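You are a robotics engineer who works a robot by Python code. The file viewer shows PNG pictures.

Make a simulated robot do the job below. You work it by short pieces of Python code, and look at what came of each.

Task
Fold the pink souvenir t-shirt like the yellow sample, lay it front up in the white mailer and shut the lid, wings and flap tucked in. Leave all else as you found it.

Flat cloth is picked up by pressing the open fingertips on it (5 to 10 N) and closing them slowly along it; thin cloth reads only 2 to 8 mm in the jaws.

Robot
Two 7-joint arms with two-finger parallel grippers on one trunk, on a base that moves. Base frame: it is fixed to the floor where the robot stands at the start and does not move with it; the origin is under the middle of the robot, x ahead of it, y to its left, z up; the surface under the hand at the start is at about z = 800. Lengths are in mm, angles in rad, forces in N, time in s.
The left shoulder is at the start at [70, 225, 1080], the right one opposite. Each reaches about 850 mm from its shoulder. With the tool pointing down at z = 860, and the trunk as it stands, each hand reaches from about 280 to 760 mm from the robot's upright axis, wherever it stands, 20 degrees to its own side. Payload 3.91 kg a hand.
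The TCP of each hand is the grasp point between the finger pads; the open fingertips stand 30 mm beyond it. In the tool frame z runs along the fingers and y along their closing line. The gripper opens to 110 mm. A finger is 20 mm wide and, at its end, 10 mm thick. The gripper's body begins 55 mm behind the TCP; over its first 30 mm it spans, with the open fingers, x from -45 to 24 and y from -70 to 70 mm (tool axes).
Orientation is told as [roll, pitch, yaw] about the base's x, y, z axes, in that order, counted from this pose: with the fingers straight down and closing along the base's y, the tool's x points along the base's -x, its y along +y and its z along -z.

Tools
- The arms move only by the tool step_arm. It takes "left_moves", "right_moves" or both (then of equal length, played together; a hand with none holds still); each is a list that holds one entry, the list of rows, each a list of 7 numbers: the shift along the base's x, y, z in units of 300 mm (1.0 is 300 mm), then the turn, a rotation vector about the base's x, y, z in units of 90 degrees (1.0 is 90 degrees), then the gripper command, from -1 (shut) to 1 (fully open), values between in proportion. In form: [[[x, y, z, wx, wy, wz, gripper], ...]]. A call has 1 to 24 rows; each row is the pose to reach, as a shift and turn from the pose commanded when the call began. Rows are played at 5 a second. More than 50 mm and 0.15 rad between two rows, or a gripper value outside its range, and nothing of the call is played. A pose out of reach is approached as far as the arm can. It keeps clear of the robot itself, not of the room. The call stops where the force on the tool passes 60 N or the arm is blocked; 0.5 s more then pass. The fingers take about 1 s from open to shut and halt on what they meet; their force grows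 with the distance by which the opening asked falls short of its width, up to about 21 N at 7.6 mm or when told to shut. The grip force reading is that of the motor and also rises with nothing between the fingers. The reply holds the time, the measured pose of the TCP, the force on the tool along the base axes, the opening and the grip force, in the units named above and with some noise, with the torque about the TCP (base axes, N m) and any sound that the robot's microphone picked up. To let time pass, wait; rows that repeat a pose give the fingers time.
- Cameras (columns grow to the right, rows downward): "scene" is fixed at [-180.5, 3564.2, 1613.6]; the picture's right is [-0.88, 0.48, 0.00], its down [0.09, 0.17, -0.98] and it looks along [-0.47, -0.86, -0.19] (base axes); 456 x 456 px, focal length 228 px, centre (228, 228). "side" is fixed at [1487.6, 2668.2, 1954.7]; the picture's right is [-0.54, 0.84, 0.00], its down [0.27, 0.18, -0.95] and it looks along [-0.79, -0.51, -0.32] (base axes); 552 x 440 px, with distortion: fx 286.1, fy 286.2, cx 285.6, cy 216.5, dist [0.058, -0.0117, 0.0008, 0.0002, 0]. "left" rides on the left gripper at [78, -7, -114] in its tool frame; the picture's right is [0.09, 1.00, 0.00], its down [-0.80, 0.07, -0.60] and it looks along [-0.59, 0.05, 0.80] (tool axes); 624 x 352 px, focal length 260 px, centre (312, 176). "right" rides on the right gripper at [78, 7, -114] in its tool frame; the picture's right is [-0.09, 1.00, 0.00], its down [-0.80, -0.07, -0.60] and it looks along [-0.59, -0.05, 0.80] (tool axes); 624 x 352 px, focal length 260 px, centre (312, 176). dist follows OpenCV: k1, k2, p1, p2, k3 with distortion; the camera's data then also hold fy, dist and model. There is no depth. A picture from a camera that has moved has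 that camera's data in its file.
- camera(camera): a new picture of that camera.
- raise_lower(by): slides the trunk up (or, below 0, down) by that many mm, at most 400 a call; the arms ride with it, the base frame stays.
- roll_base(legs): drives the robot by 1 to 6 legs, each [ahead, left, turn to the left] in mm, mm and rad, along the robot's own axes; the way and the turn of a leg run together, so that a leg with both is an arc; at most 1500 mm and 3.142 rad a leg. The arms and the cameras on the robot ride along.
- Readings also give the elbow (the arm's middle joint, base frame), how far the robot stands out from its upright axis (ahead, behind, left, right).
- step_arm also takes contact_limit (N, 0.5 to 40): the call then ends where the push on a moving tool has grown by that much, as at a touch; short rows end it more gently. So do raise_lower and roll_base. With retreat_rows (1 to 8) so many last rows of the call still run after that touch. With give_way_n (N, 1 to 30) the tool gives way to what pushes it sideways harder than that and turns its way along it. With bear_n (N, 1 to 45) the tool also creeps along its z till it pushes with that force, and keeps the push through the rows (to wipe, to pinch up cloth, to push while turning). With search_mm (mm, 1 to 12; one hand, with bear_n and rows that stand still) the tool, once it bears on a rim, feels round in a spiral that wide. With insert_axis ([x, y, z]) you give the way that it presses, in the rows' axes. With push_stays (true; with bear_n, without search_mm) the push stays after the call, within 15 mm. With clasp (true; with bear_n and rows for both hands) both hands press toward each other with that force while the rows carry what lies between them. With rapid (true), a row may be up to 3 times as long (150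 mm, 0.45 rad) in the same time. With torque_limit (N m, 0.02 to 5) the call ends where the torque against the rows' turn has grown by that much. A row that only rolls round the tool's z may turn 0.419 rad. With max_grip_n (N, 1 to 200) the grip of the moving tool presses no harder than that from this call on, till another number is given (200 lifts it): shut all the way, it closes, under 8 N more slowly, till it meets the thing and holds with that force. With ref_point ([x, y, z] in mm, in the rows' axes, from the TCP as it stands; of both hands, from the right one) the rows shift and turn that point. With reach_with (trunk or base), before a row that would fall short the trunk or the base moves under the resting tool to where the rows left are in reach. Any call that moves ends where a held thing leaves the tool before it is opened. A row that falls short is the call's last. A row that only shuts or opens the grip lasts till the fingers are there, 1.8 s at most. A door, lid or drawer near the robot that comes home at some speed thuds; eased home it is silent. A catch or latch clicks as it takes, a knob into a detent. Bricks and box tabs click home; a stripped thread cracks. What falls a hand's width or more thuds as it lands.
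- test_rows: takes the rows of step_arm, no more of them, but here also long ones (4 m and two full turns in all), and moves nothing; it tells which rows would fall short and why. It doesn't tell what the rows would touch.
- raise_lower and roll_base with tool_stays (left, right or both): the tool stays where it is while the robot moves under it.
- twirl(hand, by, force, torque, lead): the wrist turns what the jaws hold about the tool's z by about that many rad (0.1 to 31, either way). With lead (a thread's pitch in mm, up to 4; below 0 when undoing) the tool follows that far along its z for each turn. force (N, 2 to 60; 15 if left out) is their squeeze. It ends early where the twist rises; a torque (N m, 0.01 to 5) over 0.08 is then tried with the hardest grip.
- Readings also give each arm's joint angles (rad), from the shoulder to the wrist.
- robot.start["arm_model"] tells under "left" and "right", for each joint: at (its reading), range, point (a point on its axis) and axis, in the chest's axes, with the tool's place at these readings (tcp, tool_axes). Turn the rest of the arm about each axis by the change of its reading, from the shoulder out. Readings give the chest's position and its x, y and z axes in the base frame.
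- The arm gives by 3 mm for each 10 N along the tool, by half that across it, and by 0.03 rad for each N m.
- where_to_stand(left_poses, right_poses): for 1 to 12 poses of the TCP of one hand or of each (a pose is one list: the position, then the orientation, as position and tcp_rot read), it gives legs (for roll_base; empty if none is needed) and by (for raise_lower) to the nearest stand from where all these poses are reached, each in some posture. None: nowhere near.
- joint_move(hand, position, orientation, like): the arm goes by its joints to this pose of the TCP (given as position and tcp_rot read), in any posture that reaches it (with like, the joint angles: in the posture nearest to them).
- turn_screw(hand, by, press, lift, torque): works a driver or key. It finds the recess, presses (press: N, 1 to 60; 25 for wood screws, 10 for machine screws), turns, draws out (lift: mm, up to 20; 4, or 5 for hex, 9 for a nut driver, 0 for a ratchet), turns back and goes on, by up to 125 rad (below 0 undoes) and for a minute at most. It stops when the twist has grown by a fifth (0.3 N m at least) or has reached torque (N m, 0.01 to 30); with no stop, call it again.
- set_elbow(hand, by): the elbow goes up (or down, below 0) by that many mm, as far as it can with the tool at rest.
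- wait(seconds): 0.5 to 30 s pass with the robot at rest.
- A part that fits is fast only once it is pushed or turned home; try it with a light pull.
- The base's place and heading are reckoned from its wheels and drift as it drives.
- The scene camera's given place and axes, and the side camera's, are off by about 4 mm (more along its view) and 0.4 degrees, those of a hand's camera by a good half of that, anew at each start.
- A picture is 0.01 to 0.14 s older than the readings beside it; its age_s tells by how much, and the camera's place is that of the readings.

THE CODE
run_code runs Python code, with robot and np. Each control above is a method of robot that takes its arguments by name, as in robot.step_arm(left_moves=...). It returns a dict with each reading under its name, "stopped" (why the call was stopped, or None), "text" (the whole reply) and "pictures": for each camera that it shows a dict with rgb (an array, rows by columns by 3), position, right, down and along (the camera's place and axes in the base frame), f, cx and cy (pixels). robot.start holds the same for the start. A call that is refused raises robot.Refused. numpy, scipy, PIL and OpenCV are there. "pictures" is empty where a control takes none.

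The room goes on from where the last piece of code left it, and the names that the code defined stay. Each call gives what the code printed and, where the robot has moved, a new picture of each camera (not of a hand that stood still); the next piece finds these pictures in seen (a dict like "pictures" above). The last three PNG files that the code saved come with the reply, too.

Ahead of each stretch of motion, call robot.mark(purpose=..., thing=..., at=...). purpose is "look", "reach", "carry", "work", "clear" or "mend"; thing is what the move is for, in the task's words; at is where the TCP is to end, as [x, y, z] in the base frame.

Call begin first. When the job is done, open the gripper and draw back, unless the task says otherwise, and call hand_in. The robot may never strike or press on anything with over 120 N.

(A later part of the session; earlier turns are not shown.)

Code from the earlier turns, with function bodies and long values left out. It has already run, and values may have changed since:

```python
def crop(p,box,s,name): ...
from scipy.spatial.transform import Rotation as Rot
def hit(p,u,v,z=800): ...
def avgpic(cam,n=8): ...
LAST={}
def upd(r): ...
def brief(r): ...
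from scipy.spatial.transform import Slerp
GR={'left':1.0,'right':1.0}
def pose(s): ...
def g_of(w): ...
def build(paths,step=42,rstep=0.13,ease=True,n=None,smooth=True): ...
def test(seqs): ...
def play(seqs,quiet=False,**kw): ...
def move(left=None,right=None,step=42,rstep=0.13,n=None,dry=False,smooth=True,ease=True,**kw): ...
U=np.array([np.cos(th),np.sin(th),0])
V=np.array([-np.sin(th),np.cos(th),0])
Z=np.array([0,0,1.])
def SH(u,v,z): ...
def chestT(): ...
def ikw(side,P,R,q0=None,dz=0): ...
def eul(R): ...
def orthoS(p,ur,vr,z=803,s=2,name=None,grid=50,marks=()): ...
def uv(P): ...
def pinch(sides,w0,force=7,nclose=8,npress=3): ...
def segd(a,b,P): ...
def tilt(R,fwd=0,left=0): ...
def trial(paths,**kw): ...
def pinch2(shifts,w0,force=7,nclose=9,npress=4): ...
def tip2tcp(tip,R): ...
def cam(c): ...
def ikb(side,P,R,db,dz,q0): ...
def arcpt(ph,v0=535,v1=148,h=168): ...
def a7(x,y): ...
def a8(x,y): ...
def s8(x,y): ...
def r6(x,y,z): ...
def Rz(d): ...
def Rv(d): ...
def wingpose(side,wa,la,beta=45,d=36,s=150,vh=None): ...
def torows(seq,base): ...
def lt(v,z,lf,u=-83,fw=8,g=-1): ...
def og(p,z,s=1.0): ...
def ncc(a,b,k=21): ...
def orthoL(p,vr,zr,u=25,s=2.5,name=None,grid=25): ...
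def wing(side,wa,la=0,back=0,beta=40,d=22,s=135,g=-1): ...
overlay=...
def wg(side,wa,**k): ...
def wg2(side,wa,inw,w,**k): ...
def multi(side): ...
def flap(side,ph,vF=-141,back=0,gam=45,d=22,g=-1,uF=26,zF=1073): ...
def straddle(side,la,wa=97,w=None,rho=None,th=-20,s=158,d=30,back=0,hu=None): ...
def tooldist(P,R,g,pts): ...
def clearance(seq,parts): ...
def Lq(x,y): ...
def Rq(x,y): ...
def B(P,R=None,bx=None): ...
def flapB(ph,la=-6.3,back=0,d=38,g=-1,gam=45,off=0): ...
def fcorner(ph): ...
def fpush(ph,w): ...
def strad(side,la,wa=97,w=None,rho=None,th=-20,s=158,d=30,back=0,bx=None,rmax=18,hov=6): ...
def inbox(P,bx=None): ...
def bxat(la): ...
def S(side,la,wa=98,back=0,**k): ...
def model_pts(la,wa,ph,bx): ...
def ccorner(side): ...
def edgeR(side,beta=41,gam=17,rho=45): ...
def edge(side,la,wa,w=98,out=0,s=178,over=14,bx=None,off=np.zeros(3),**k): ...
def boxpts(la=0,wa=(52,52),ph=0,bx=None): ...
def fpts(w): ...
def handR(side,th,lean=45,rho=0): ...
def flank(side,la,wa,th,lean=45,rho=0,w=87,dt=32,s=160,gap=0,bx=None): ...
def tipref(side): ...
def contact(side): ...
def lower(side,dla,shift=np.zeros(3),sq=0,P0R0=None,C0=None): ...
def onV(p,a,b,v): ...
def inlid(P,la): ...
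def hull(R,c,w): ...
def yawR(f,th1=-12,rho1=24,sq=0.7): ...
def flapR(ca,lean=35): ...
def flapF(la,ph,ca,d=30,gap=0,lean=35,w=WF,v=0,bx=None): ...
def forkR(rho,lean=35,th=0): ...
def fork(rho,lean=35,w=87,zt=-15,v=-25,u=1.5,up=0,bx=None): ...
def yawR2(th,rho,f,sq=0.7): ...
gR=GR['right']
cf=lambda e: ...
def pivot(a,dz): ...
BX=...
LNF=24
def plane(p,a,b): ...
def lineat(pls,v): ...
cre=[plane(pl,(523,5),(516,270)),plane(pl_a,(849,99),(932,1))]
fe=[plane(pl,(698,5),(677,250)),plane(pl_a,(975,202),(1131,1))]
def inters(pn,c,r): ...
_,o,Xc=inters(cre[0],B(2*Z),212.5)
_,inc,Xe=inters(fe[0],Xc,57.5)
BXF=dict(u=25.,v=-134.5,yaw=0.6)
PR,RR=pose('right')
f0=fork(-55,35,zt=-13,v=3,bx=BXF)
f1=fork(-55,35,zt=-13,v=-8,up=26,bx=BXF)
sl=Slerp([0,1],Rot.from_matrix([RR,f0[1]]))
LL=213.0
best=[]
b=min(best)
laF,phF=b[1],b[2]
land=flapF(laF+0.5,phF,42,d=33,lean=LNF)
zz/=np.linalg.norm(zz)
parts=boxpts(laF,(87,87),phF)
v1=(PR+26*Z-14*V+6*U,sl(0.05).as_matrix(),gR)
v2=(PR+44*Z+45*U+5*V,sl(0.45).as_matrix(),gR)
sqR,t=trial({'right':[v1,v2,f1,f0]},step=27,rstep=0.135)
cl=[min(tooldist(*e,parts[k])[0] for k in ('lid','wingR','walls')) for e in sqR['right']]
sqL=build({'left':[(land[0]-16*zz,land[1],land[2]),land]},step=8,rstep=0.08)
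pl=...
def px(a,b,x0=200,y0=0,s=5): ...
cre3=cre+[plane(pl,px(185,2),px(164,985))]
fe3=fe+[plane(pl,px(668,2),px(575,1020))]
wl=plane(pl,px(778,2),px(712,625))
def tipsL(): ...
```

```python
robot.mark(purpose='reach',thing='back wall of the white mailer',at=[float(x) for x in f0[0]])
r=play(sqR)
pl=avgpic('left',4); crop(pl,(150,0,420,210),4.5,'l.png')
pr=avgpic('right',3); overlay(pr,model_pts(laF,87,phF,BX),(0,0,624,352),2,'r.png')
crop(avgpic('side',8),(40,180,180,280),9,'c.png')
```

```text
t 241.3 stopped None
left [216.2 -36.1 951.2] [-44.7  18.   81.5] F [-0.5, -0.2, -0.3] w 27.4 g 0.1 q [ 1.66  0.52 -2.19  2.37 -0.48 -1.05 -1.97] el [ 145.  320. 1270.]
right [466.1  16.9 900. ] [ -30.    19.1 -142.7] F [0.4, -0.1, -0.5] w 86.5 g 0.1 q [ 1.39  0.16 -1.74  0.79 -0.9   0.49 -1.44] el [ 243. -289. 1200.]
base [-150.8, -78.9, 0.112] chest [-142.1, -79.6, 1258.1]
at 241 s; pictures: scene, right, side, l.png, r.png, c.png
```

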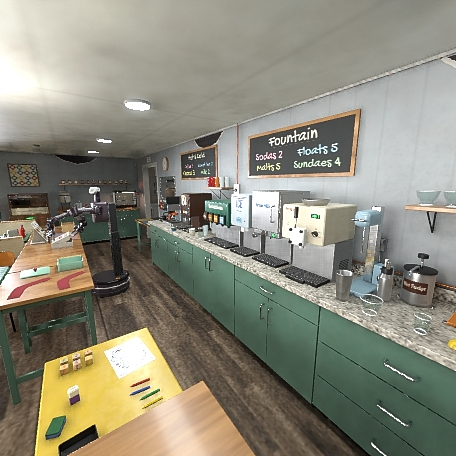

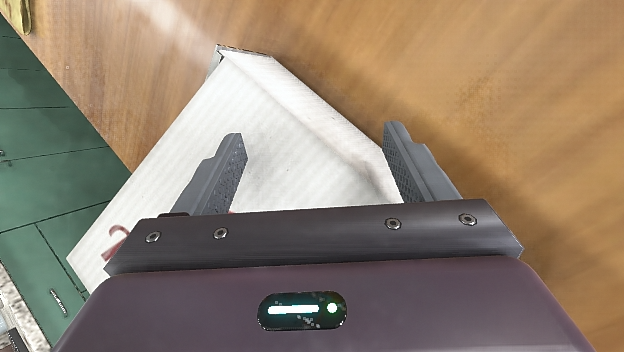

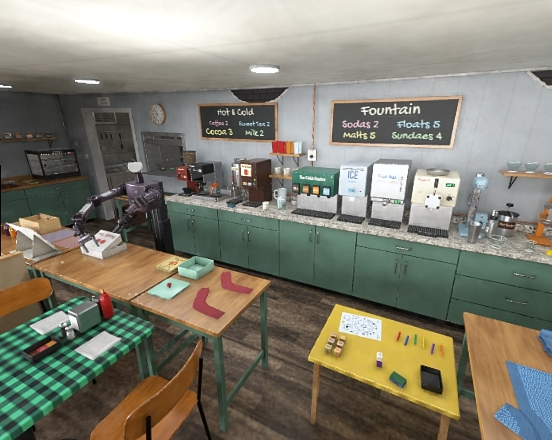

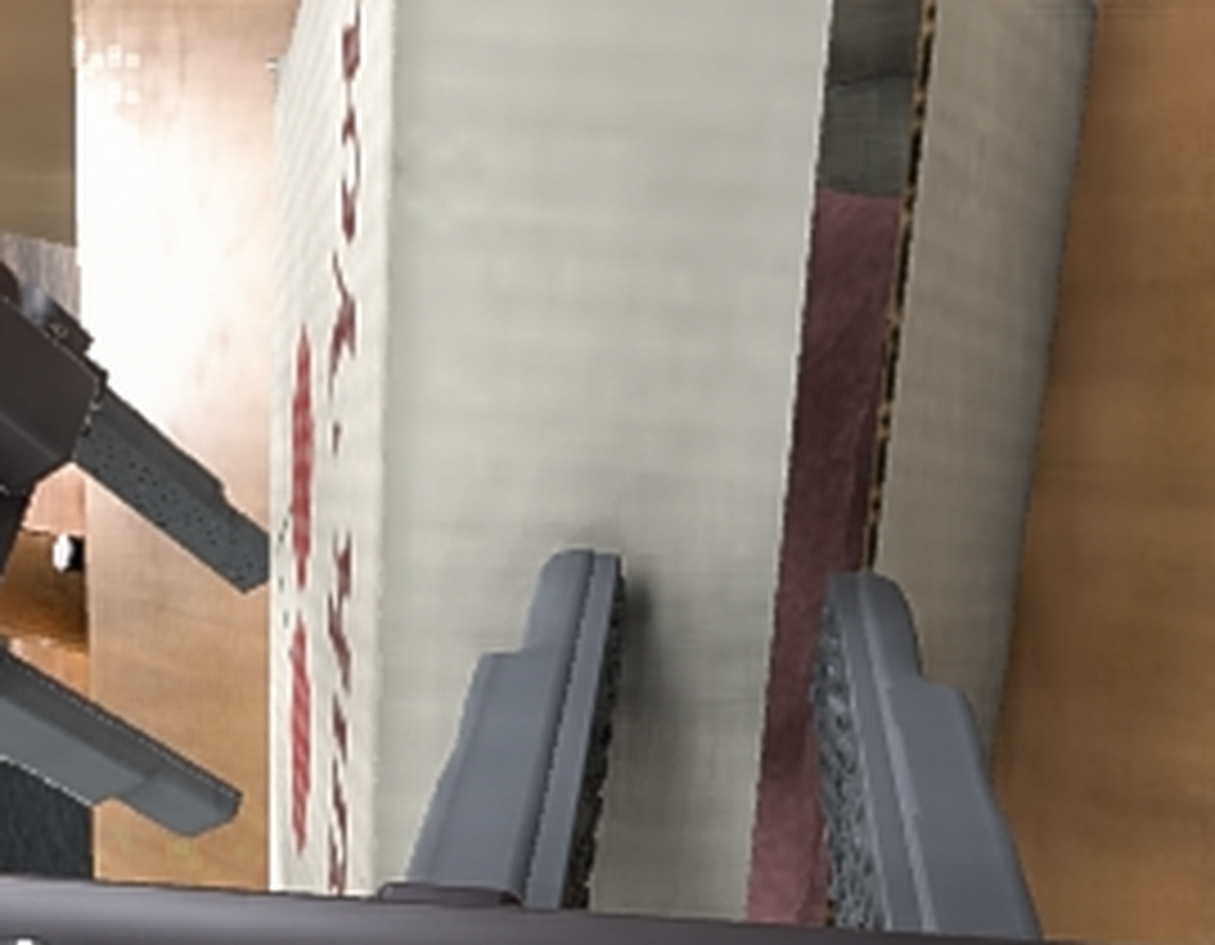

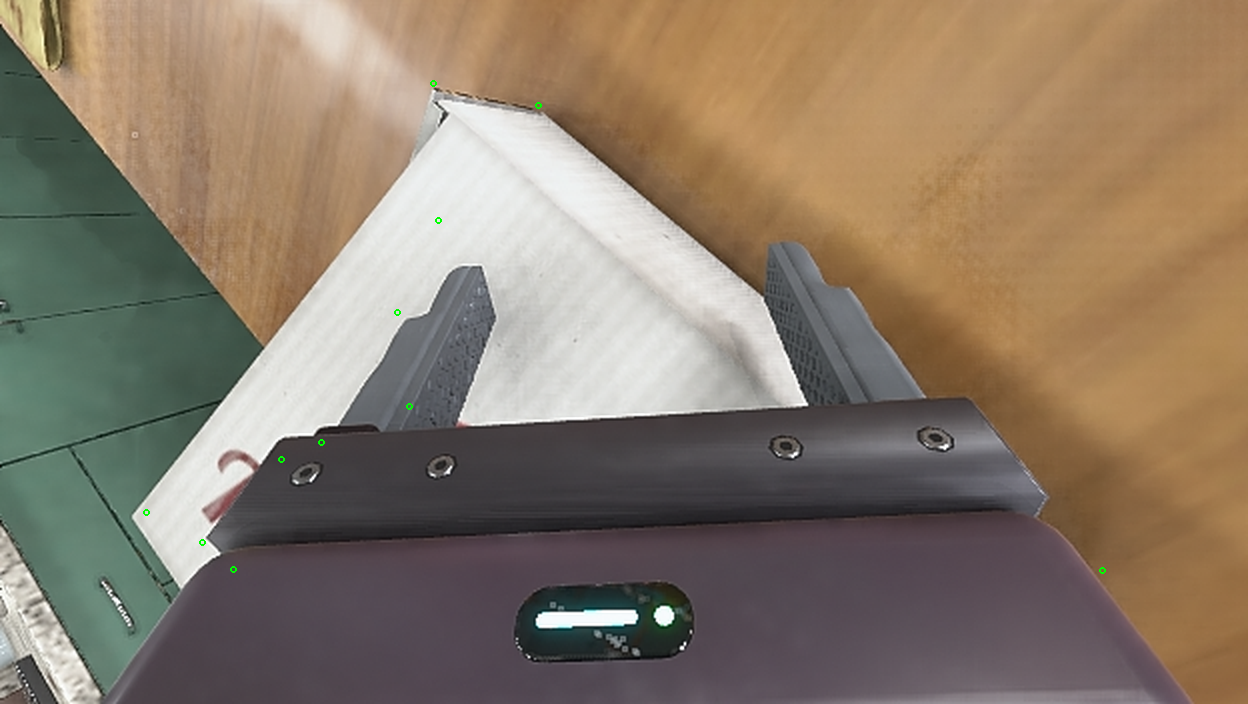

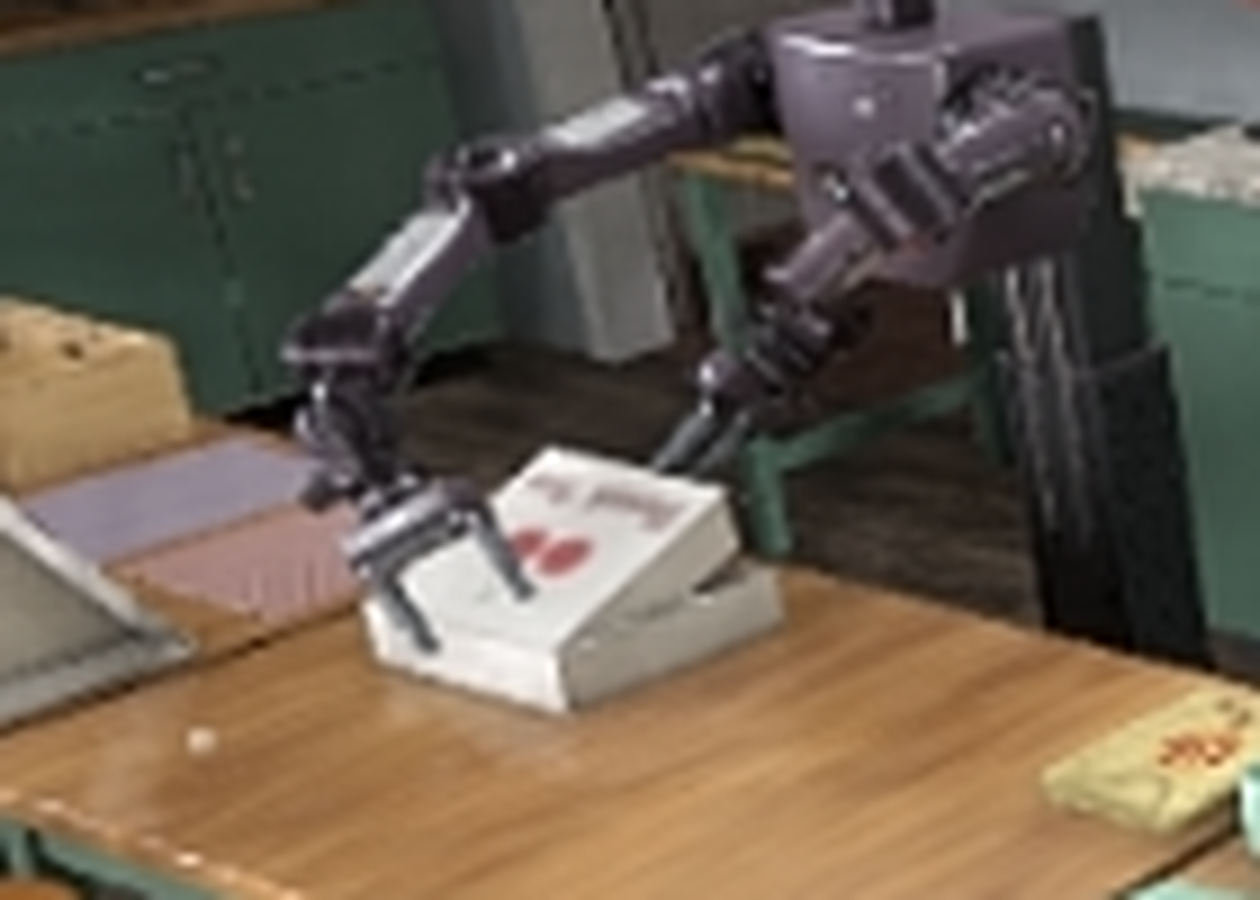

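```python
P,R=pose('right'); KB=P+30*R[:,2]+R[:,1]*LAST['right_width']/2-10*R[:,0]; KF=KB-R[:,1]*LAST['right_width']
bw=[inbox(hit(pr,a/2,b/2,800)) for a,b in ((545,112),(650,202),(762,295))]; print('back wall foot',bw,'backstop',inbox(KB),'keeper',inbox(KF))
print('hinge edge',[inbox(hit(pr,a/2,b/2,864)) for a,b in ((452,112),(600,240),(715,340))])
gap=inbox(KB)[0]-bw[2][0]; print('gap',gap)
rp,fp=tipsL(); Xc=lineat(cre3,0); dnow=np.linalg.norm((rp-Xc)-((rp-Xc)@V)*V); print('d',dnow)
# model pose equal to the present one
cands=[(np.linalg.norm(flapF(l,phF+1.5,42,d=d,lean=LNF)[0]-pose('left')[0]),l,d) for l in np.arange(64,68,0.1) for d in np.arange(32,42,0.25)]
print(min(cands))
```

```text
back wall foot [array([ -0.5, 140.5, -62. ]), array([ -1.6,  71.4, -62. ]), array([ -1.7,   7.1, -62. ])] backstop [ 14.    3.9 -10.3] keeper [-35.   62.3  30.6]
hinge edge [array([ -2.9, 130.5,   2. ]), array([-2.3, 53.5,  2. ]), array([-2.1,  2.6,  2. ])]
gap 15.7
d 36.4038341607093
(np.float64(0.7661809874071572), np.float64(64.99999999999994), np.float64(37.25))
at 241 s; pictures: none, as the robot has not moved
```

```python
BX2=dict(BX); BX2['u']+=15.7
def FL(l,ph,d,ex=0,ca=44):
    e=flapF(l,ph,ca,d=d,lean=LNF,bx=BX2); return (e[0]+ex*U,e[1],e[2])
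pth=[FL(65.3,phF+1.5,37.25,0,42),FL(65.6,63,37.25,1.5),FL(66.3,73,37,2),FL(67.3,84,36,2.5),FL(68.5,95,35,3),FL(70,104,34,3)]
print([inbox(e[0],BX2) for e in pth])
sq,t=trial({'left':pth},step=4.5); print(len(sq['left']),t)
if 'short' not in t:
    robot.mark(purpose='work',thing='front flap of the white mailer',at=[float(x) for x in pth[-1][0]])
    r=play(sq)
    BX=dict(BX2)
    pl=avgpic('left',4); crop(pl,(150,0,420,210),4.5,'l.png')
    pr=avgpic('right',3); overlay(pr,model_pts(70,87,104,BX),(0,0,624,352),2,'r.png')
    crop(avgpic('side',8),(40,180,180,280),9,'c.png')
```

```text
[array([-257.5,    3.5,   88. ]), array([-254. ,    3.5,   81. ]), array([-250.2,    3.5,   74. ]), array([-245.6,    3.5,   67.3]), array([-241.2,    3.5,   61. ]), array([-238.4,    3.5,   54.8])]
13 every row is in reach
t 244.2 stopped None
left [245.3 -30.5 918.4] [-46.5  16.8  80.6] F [-7.7, -1.3, 3.5] w 26.3 g 0.0 q [ 1.69  0.45 -2.38  2.25 -0.12 -1.02 -2.19] el [ 156.  301. 1273.]
right [469.5  15.9 899.8] [ -29.6   19.8 -142.4] F [6.6, 1.2, -0.7] w 87.5 g 1.5 q [ 1.39  0.16 -1.74  0.79 -0.9   0.49 -1.45] el [ 241. -290. 1203.]
base [-150.8, -78.9, 0.112] chest [-142.8, -78.0, 1256.7]
at 244 s; pictures: scene, left, side, l.png, r.png, c.png
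```

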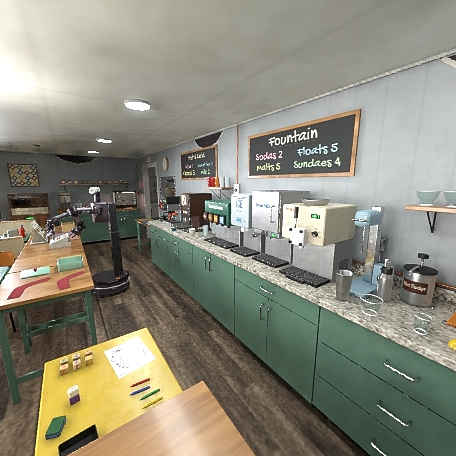

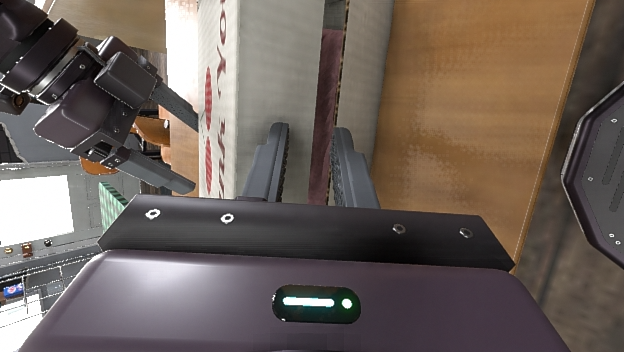

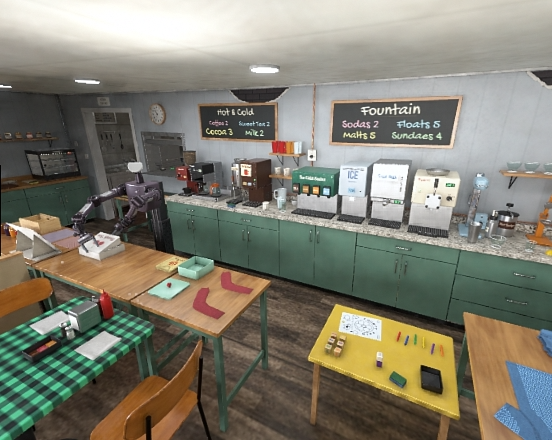

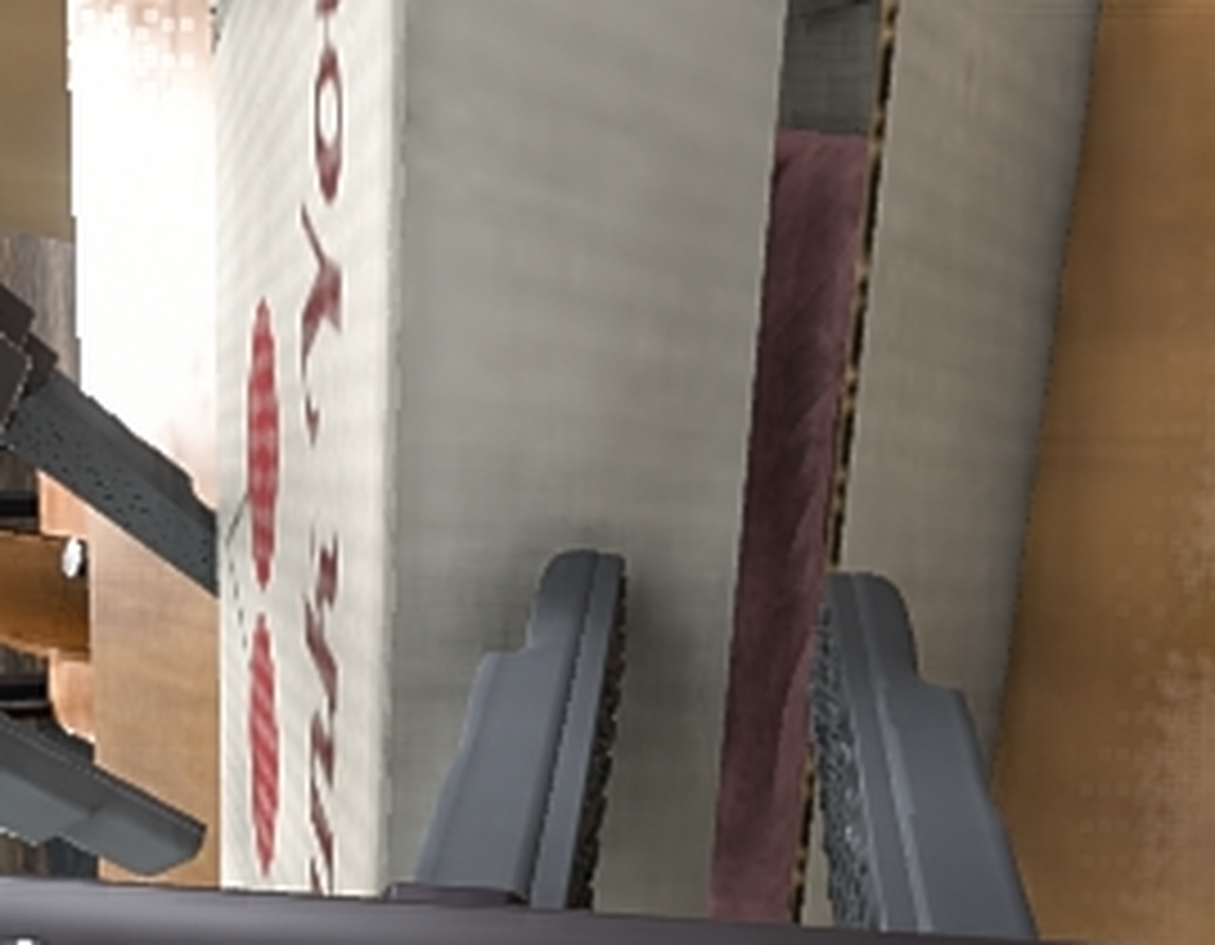

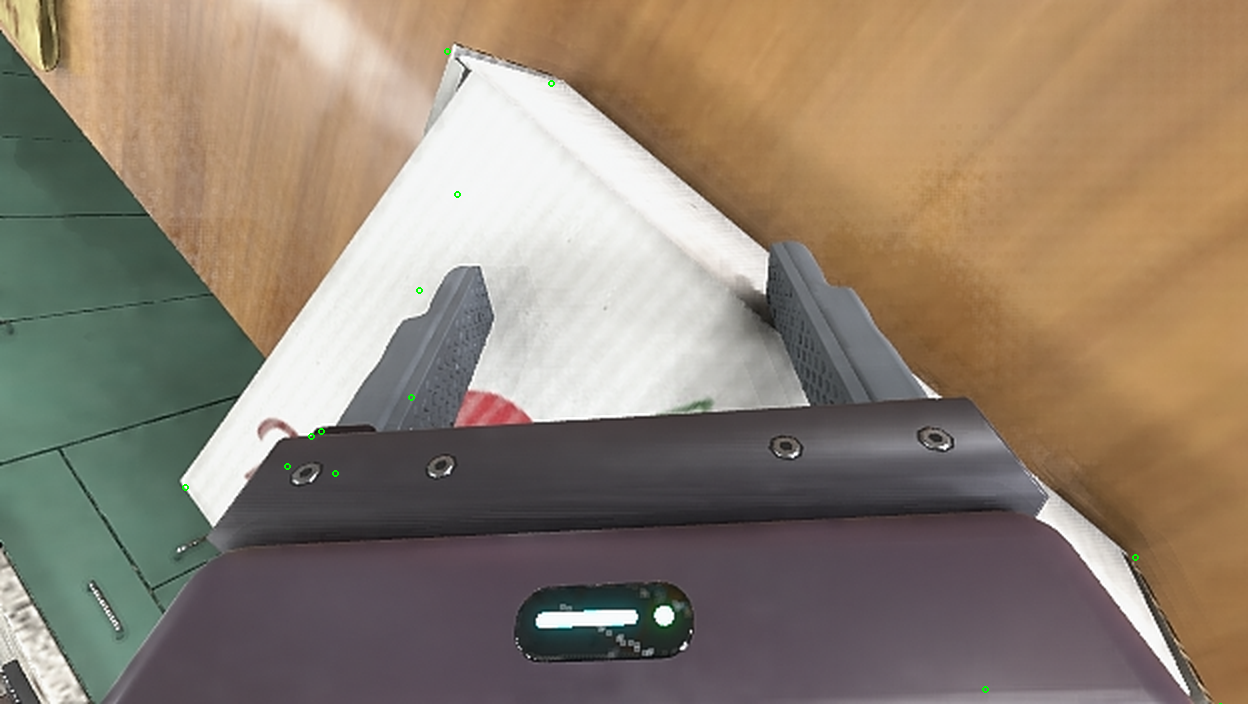

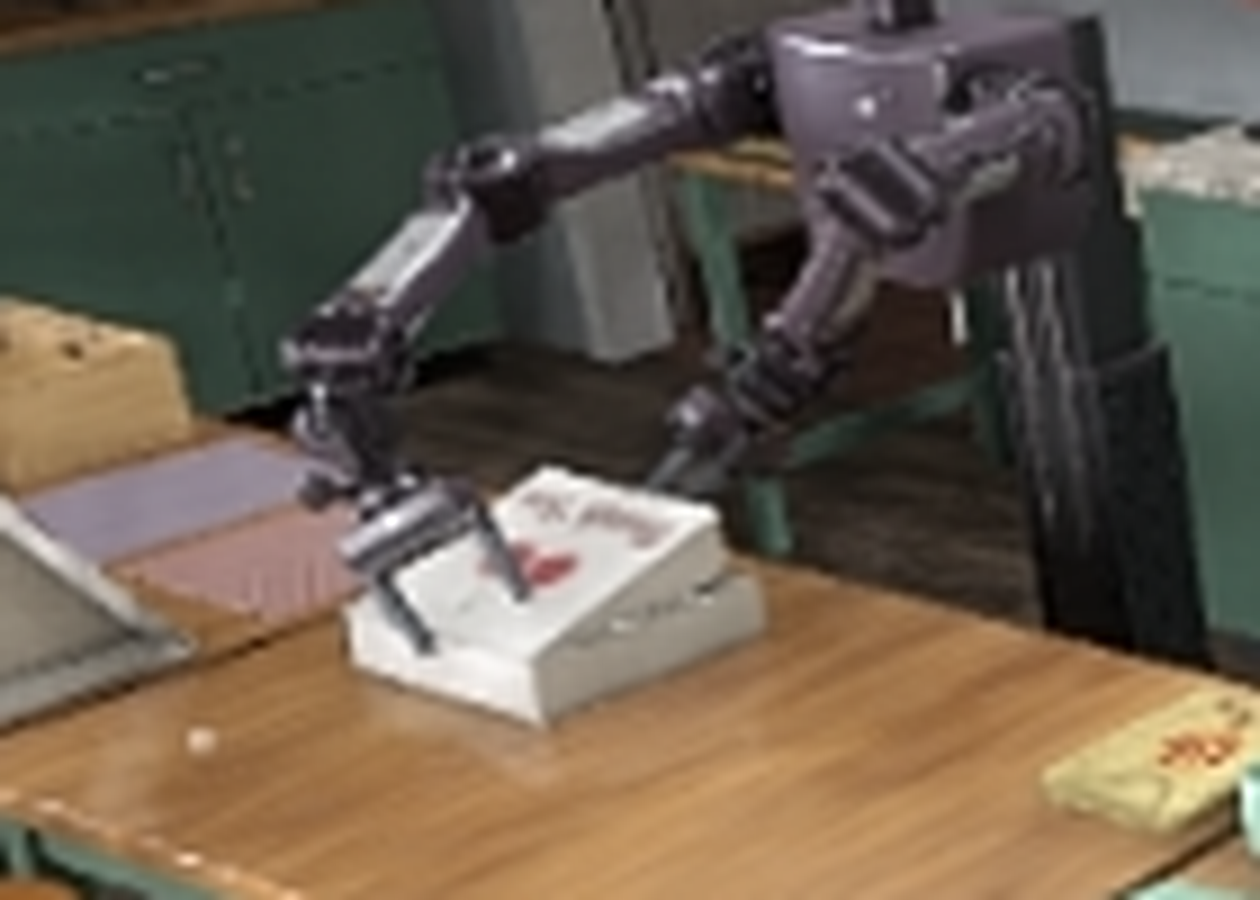

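```python
def px(a,b,x0=150,y0=0,s=4.5): return ((x0+a/s)*2,(y0+b/s)*2)
def flapstate(pl,cr,ed,wt,foot=None):
    pc=plane(pl,px(*cr[0]),px(*cr[1])); pe=plane(pl,px(*ed[0]),px(*ed[1])); pw=plane(pl,px(*wt[0]),px(*wt[1]))
    Wt=lineat([pw,(Z,864)],0); print('wall top',inbox(Wt),inbox(lineat([pw,(Z,864)],-100)))
    if foot: print('foot',inbox(lineat([plane(pl,px(*foot[0]),px(*foot[1])),(Z,800)],0)))
    for L in (213,216):
        H=Wt+Rz(BX['yaw'])@U*216.8
        _,o,Xc=inters(pc,H,L); _,inc,Xe=inters(pe,Xc,57.3)
        print(L,'open',round(o,1),'crease',inbox(Xc),'edge',inbox(Xe),'incl',round(-inc,1),'ph',round(-inc+o,1),'edge inside wall face by',round(inbox(Xe)[0]-inbox(Wt)[0]-1.5,1))
    print('tips',[inbox(t) for t in tipsL()])
flapstate(pl,((404,2),(385,890)),((787,2),(710,915)),((888,2),(797,920)),((1100,2),(990,790)))
P,R=pose('right'); KB=P+30*R[:,2]+R[:,1]*LAST['right_width']/2-10*R[:,0]; KF=KB-R[:,1]*LAST['right_width']
print([inbox(hit(pr,a/2,b/2,800)) for a,b in ((565,82),(766,252),(1125,550))],inbox(KB),inbox(KF))
```

```text
wall top [-212.4    0.     2. ] [-213.2 -100.     2. ]
foot [-212.2   -0.   -62. ]
213 open 19.8 crease [-195.9    0.    74.3] edge [-206.     0.    17.9] incl 79.9 ph 99.7 edge inside wall face by 4.9
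216 open 20.0 crease [-198.5    0.    75.9] edge [-207.2    0.    19.2] incl 81.4 ph 101.3 edge inside wall face by 3.7
tips [array([-212.1,    1. ,   43. ]), array([-231. ,    1.1,   24.8])]
[array([  4.1, 138.9, -62. ]), array([  1.5,  18.2, -62. ]), array([  -0.4, -141.5,  -62. ])] [  2.6   2.5 -10.5] [-47.7  61.4  30.2]
at 244 s; pictures: none, as the robot has not moved
```

```python
PL,RL=pose('left'); rp,fp=tipsL(); cL=-RL[:,1]; Cc=rp+7*cL
H=B(4.4*U+2*Z); ax=Rz(0.4)@V
def Ldown(a,ex): return (PL+H+Rot.from_rotvec(-ax*np.radians(a)).as_matrix()@(Cc-H)-Cc+ex*U,RL,GR['left'])
PR,RR=pose('right')
def Rroll(a,PR=PR,RR=RR,KB=KB):
    Q=Rot.from_rotvec(RR[:,2]*np.radians(a)).as_matrix(); return (KB+Q@(PR-KB),Q@RR,GR['right'])
kf=lambda e: e[0]+30*e[1][:,2]-e[1][:,1]*43.7-10*e[1][:,0]
sgn=1 if inbox(kf(Rroll(10)))[2]<inbox(kf(Rroll(0)))[2] else -1
print(sgn,inbox(kf(Rroll(sgn*20))))
path={'left':[Ldown(a,ex) for a,ex in ((1,1.5),(3,2),(5,2),(7,1.8),(9,1.5))],'right':[Rroll(sgn*a) for a in (3,8,12.5,16.5,20)]}
sq,t=trial(path,step=5); print(len(sq['left']),t)
if 'short' not in t:
    robot.mark(purpose='work',thing='front flap and lid of the white mailer',at=[float(x) for x in path['left'][-1][0]])
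    r=play(sq,contact_limit=7)
    pl=avgpic('left',4); crop(pl,(150,0,420,210),4.5,'l.png')
    pr=avgpic('right',3); crop(pr,(0,0,624,352),2,'r.png')
    crop(avgpic('side',8),(40,180,180,280),9,'c.png')
```

```text
-1 [-69.1  43.9  17.6]
8 every row is in reach
t 246.2 stopped None
left [243.8 -30.5 883.9] [-46.5  16.8  80.6] F [-7.6, -1.6, 2.5] w 25.8 g 0.1 q [ 1.58  0.44 -2.45  2.17  0.11 -1.02 -2.4 ] el [ 156.  298. 1244.]
right [457.2   9.4 893.1] [ -21.1   28.4 -122.9] F [8.2, 1.7, 2.4] w 87.8 g 2.9 q [ 1.42  0.23 -1.82  0.94 -0.8   0.48 -1.7 ] el [ 242. -310. 1209.]
base [-150.9, -78.9, 0.112] chest [-142.2, -78.7, 1256.8]
at 246 s; pictures: scene, right, left, side, l.png, r.png, c.png
```

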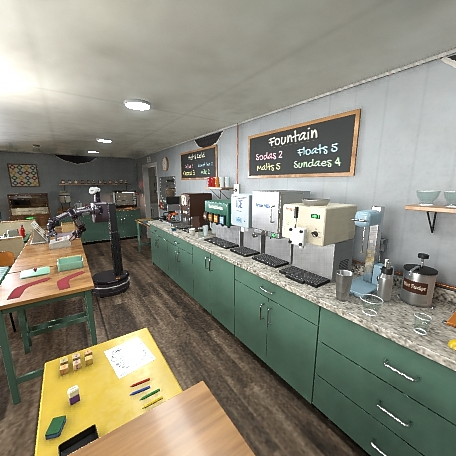

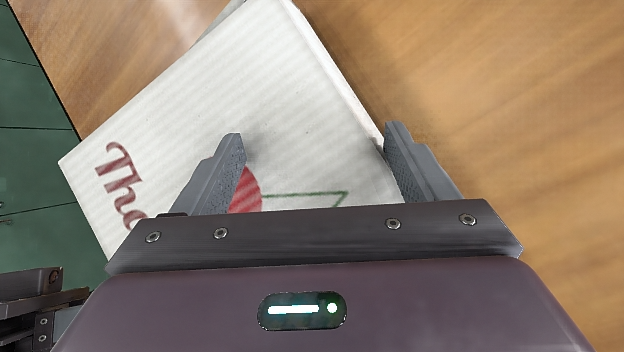

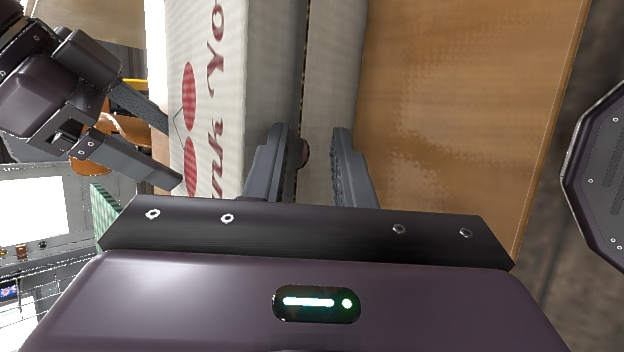

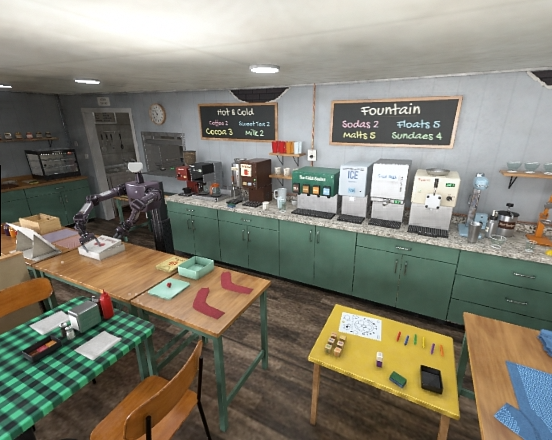

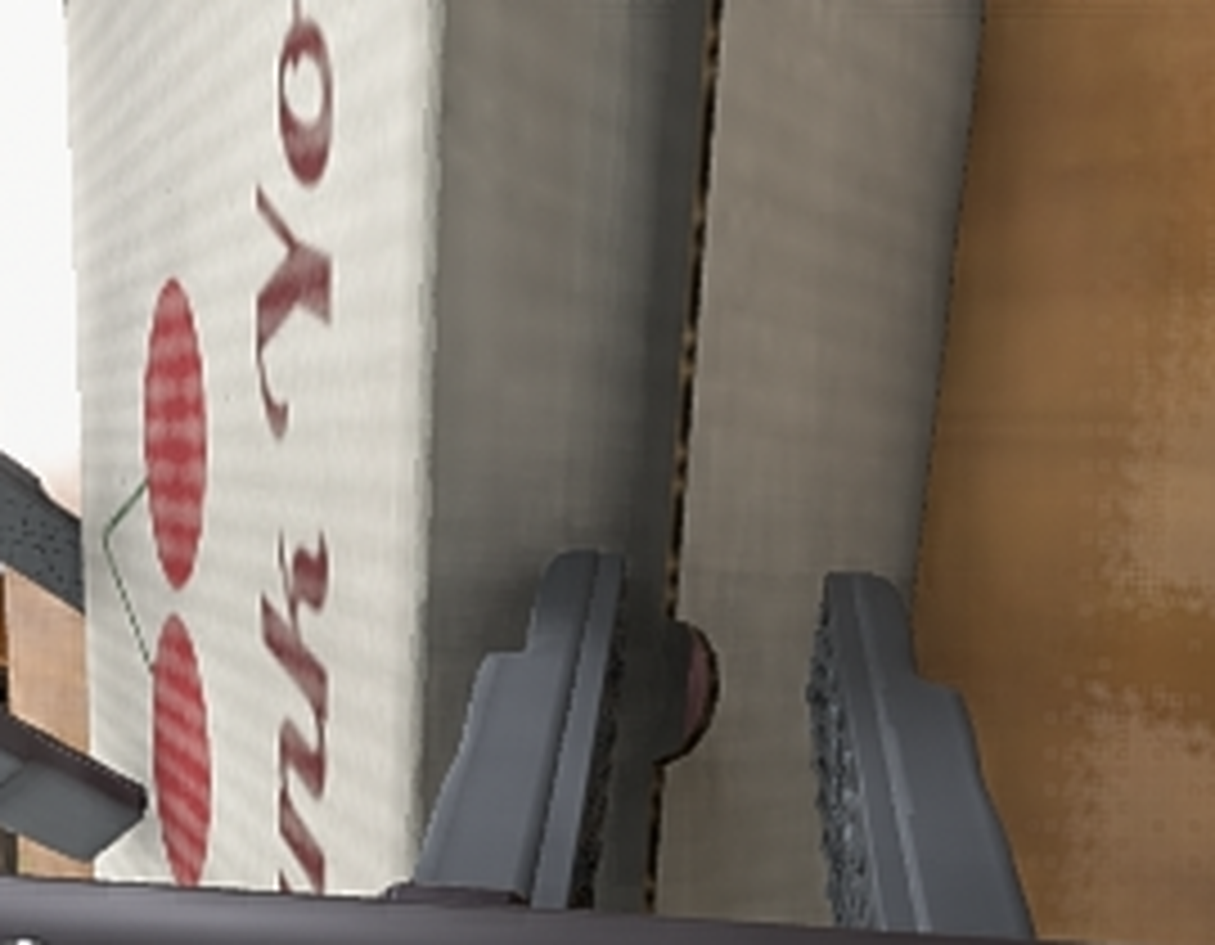

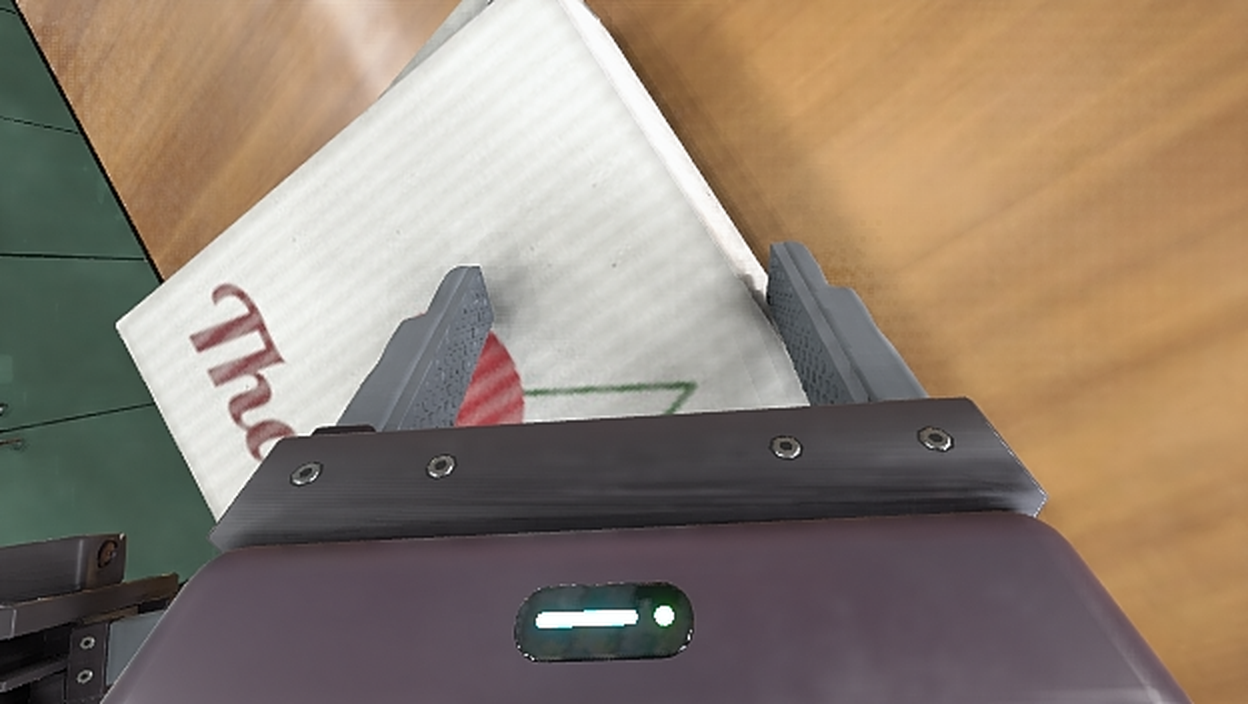

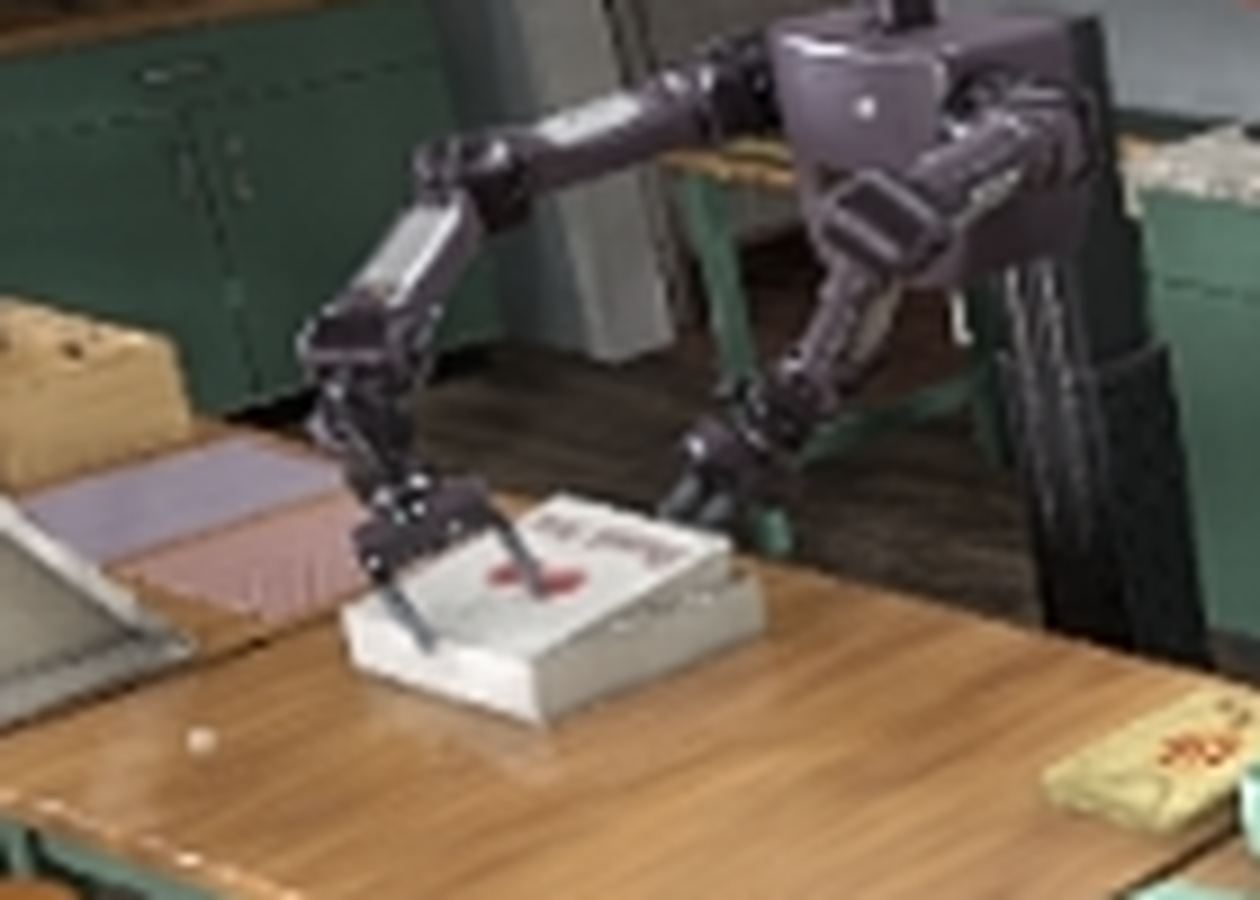

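```python
BX=dict(u=31.5,v=-133.5,yaw=0.4)
PL,RL=pose('left'); gL=GR['left']
Rp,cp=flapR(8,14); Rp=Rz(BX['yaw'])@Rp
def press(z,u=-186):
    x,y,zz=Rp.T; pts=np.array([30*zz+a*x+b*y for a in (-10,10) for b in (-21,-13.5,13.5,21)])
    return (B(u*U+z*Z)-30*zz-(pts[:,2].min()-30*zz[2])*Z,Rp,gL)
sl=Slerp([0,1],Rot.from_matrix([RL,Rp]))
pthL=[(PL-7*U+1.0*Z,RL,gL),(PL-15*U+6*Z,RL,gL),(PL-12*U+36*Z,sl(0.3).as_matrix(),gL),(PL+16*U+62*Z,sl(0.7).as_matrix(),gL),press(48)]
PR,RR=pose('right'); KB=PR+30*RR[:,2]+RR[:,1]*LAST['right_width']/2-10*RR[:,0]
pthR=[Rroll(0,PR,RR,KB),Rroll(-1.5,PR,RR,KB),Rroll(-4,PR,RR,KB),Rroll(-5,PR,RR,KB),Rroll(-5,PR,RR,KB)]
s_a=build({'left':pthL[:2],'right':pthR[:2]},step=6,ease=False)
s_b,t=trial({'left':pthL,'right':pthR},step=16,rstep=0.12); print(t)
k=next(i for i,e in enumerate(s_b['left']) if (e[0]-PL)@Z>10)
seq={s:s_a[s]+s_b[s][k:] for s in s_a}
parts=boxpts(80,(88,88),92)
for e in seq['left']: print(inbox(e[0]),{k:v.replace('@0','') for k,v in clearance([e],parts).items() if k in('lid','flap','walls')})
print(trial({'left':pthL+[press(0)]})[1])
```

```text
every row is in reach
[-251.6    1.2   22.6] {'lid': 'f15 b54', 'flap': 'f1 b51', 'walls': 'f9 b71'}
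[-256.7    1.3   24.5] {'lid': 'f19 b59', 'flap': 'f6 b56', 'walls': 'f12 b76'}
[-261.1    1.3   27.9] {'lid': 'f23 b65', 'flap': 'f10 b62', 'walls': 'f18 b82'}
[-261.     1.3   32. ] {'lid': 'f22 b67', 'flap': 'f11 b64', 'walls': 'f20 b85'}
[-259.8    1.3   46.2] {'lid': 'f18 b75', 'flap': 'f12 b72', 'walls': 'f31 b96'}
[-257.4    1.3   60.2] {'lid': 'f18 b83', 'flap': 'f14 b81', 'walls': 'f41 b107'}
[-249.8    1.1   72.2] {'lid': 'f20 b89', 'flap': 'f18 b87', 'walls': 'f47 b115'}
[-238.8    1.    81.2] {'lid': 'f22 b92', 'flap': 'f21 b91', 'walls': 'f50 b121'}
[-225.2    1.4   83.9] {'lid': 'f20 b90', 'flap': 'f22 b89', 'walls': 'f50 b121'}
[-211.     3.2   83.7] {'lid': 'f17 b87', 'flap': 'f15 b87', 'walls': 'f47 b120'}
[-197.     5.8   82.8] {'lid': 'f12 b85', 'flap': 'f12 b85', 'walls': 'f47 b119'}
[-190.1    7.3   82.1] {'lid': 'f11 b85', 'flap': 'f11 b84', 'walls': 'f48 b119'}
every row is in reach
at 246 s; pictures: scene, side
```

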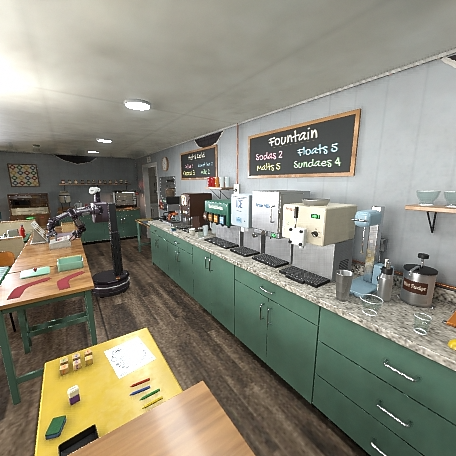

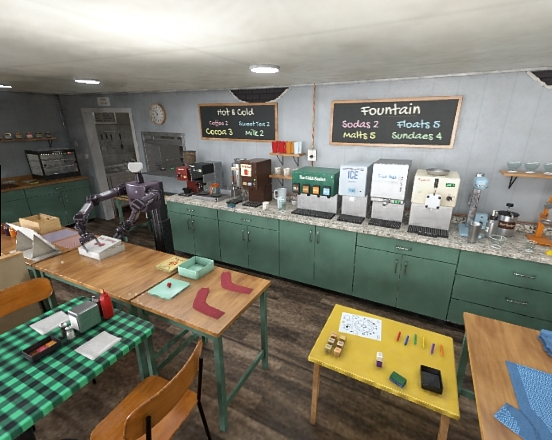

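```python
pthL[-1]=press(48,-181)
s_b=build({'left':pthL,'right':pthR},step=18,rstep=0.125)
k=next(i for i,e in enumerate(s_b['left']) if (e[0]-PL)@Z>14)
seq={s:s_a[s]+s_b[s][k:] for s in s_a}
robot.mark(purpose='reach',thing='lid of the white mailer',at=[float(x) for x in pthL[-1][0]])
r=play(seq)
pl=avgpic('left',2); crop(pl,(0,0,624,352),2,'l0.png')
lidok=not r['stopped'] and abs(r['left_contact_force'][2])<3
print(lidok)
if lidok:
    robot.mark(purpose='work',thing='lid of the white mailer',at=[float(x) for x in press(0,-184)[0]])
    r=move(left=[press(20,-183),press(-4,-184)],step=6,contact_limit=10)
    print(r['text'][-400:])
    P,R=pose('left'); print('lowest tip z',min((P+30*R[:,2]+a*R[:,0]+b*R[:,1])[2] for a in (-10,10) for b in (-21,-13.5,13.5,21)))
    pl=avgpic('left',3); crop(pl,(0,0,624,352),2,'l.png')
    crop(avgpic('side',8),(40,180,180,280),9,'c.png')
```

```text
Traceback (most recent call last):
  File "code122", line 6, in <module>
    r=play(seq)
  File "code10", line 49, in play
    r=upd(robot.step_arm(**{s+'_moves':[torows(q[i:i+sz],base[s])] for s,q in seqs.items()},**kw))
          ~~~~~~~~~~~~~~^^^^^^^^^^^^^^^^^^^^^^^^^^^^^^^^^^^^^^^^^^^^^^^^^^^^^^^^^^^^^^^^^^^^^^^^^
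Refused: row 4 steps farther than a row can; nothing moved
at 246 s; pictures: scene, side
```

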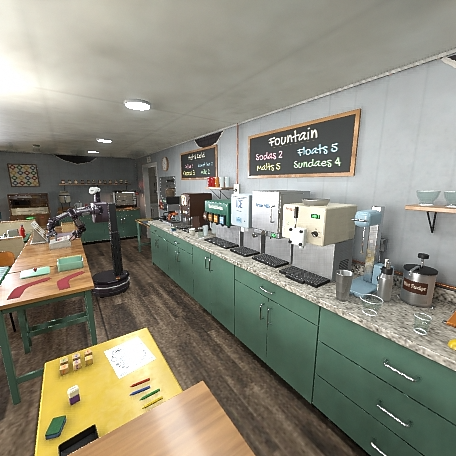

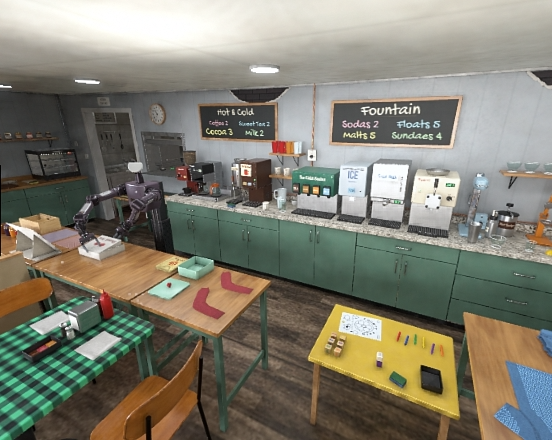

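```python
s_b=build({'left':pthL,'right':pthR},step=16,rstep=0.12)
k=next(i for i,e in enumerate(s_b['left']) if (e[0]-PL)@Z>8)
seq={s:s_a[s]+s_b[s][k:] for s in s_a}
mx=max(Rot.from_matrix(b[1]@a[1].T).magnitude() for s in seq for a,b in zip(seq[s][:-1],seq[s][1:])); print(mx,len(seq['left']))
robot.mark(purpose='reach',thing='lid of the white mailer',at=[float(x) for x in pthL[-1][0]])
r=play(seq)
pl=avgpic('left',2); crop(pl,(0,0,624,352),2,'l0.png')
lidok=not r['stopped'] and abs(r['left_contact_force'][2])<3
print(lidok)
if lidok:
    robot.mark(purpose='work',thing='lid of the white mailer',at=[float(x) for x in press(0,-184)[0]])
    r=move(left=[press(20,-183),press(-4,-184)],step=6,contact_limit=10)
    print(r['text'][-400:])
    P,R=pose('left'); print('lowest tip z',min((P+30*R[:,2]+a*R[:,0]+b*R[:,1])[2] for a in (-10,10) for b in (-21,-13.5,13.5,21)))
    pl=avgpic('left',3); crop(pl,(0,0,624,352),2,'l.png')
    crop(avgpic('side',8),(40,180,180,280),9,'c.png')
```

```text
0.09927198494662492 12
t 249.0 stopped None
left [306.2 -16.4 943. ] [-8.  13.8 95.5] F [0.0, 0.4, 0.5] w 27.1 g 0.0 q [ 1.53  0.48 -1.71  1.81 -1.16 -0.15 -1.84] el [ 156.  305. 1244.]
right [452.2   6.2 892.8] [ -19.9   29.9 -118.3] F [2.1, 2.6, 6.5] w 86.8 g 0.2 q [ 1.42  0.25 -1.84  0.97 -0.78  0.49 -1.75] el [ 245. -316. 1208.]
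base [-150.8, -78.9, 0.112] chest [-142.6, -77.6, 1256.6]
True
t 251.6 stopped None
left [300.7 -18.3 894.1] [-8.7 13.8 95.2] F [0.9, -0.6, 7.7] w 26.9 g 0.1 q [ 1.44  0.47 -1.77  1.78 -1.06 -0.24 -1.9 ] el [ 155.  304. 1218.]
right [451.4   5.2 890. ] [ -19.2   29.7 -117.6] F [-0.1, 0.5, -0.3] w 86.8 g 0.1 q [ 1.42  0.24 -1.84  0.97 -0.78  0.48 -1.76] el [ 243. -315. 1207.]
base [-150.9, -78.9, 0.112] chest [-143.1, -78.0, 1257.6]
 -1.843, 0.967, -0.785, 0.482, -1.761]
right_elbow: [242.7, -315.2, 1207.0]
left joints allow a turn about the tool's z of: [1.571, -5.061]
trunk travel left (down, up): [-752.0, 188.0]
robot x, y, heading: [-150.9, -78.9, 0.112]
stands out: [673.0, 265.0, 410.0, 355.0]
chest position: [-143.1, -78.0, 1257.6]
chest axes: [[0.9936, 0.1127, -0.0041], [-0.1127, 0.9936, -0.0002], [0.004, 0.0006, 1.0]]
lowest tip z 859.8440993596167
at 252 s; pictures: scene, right, left, side, l0.png, l.png, c.png
```

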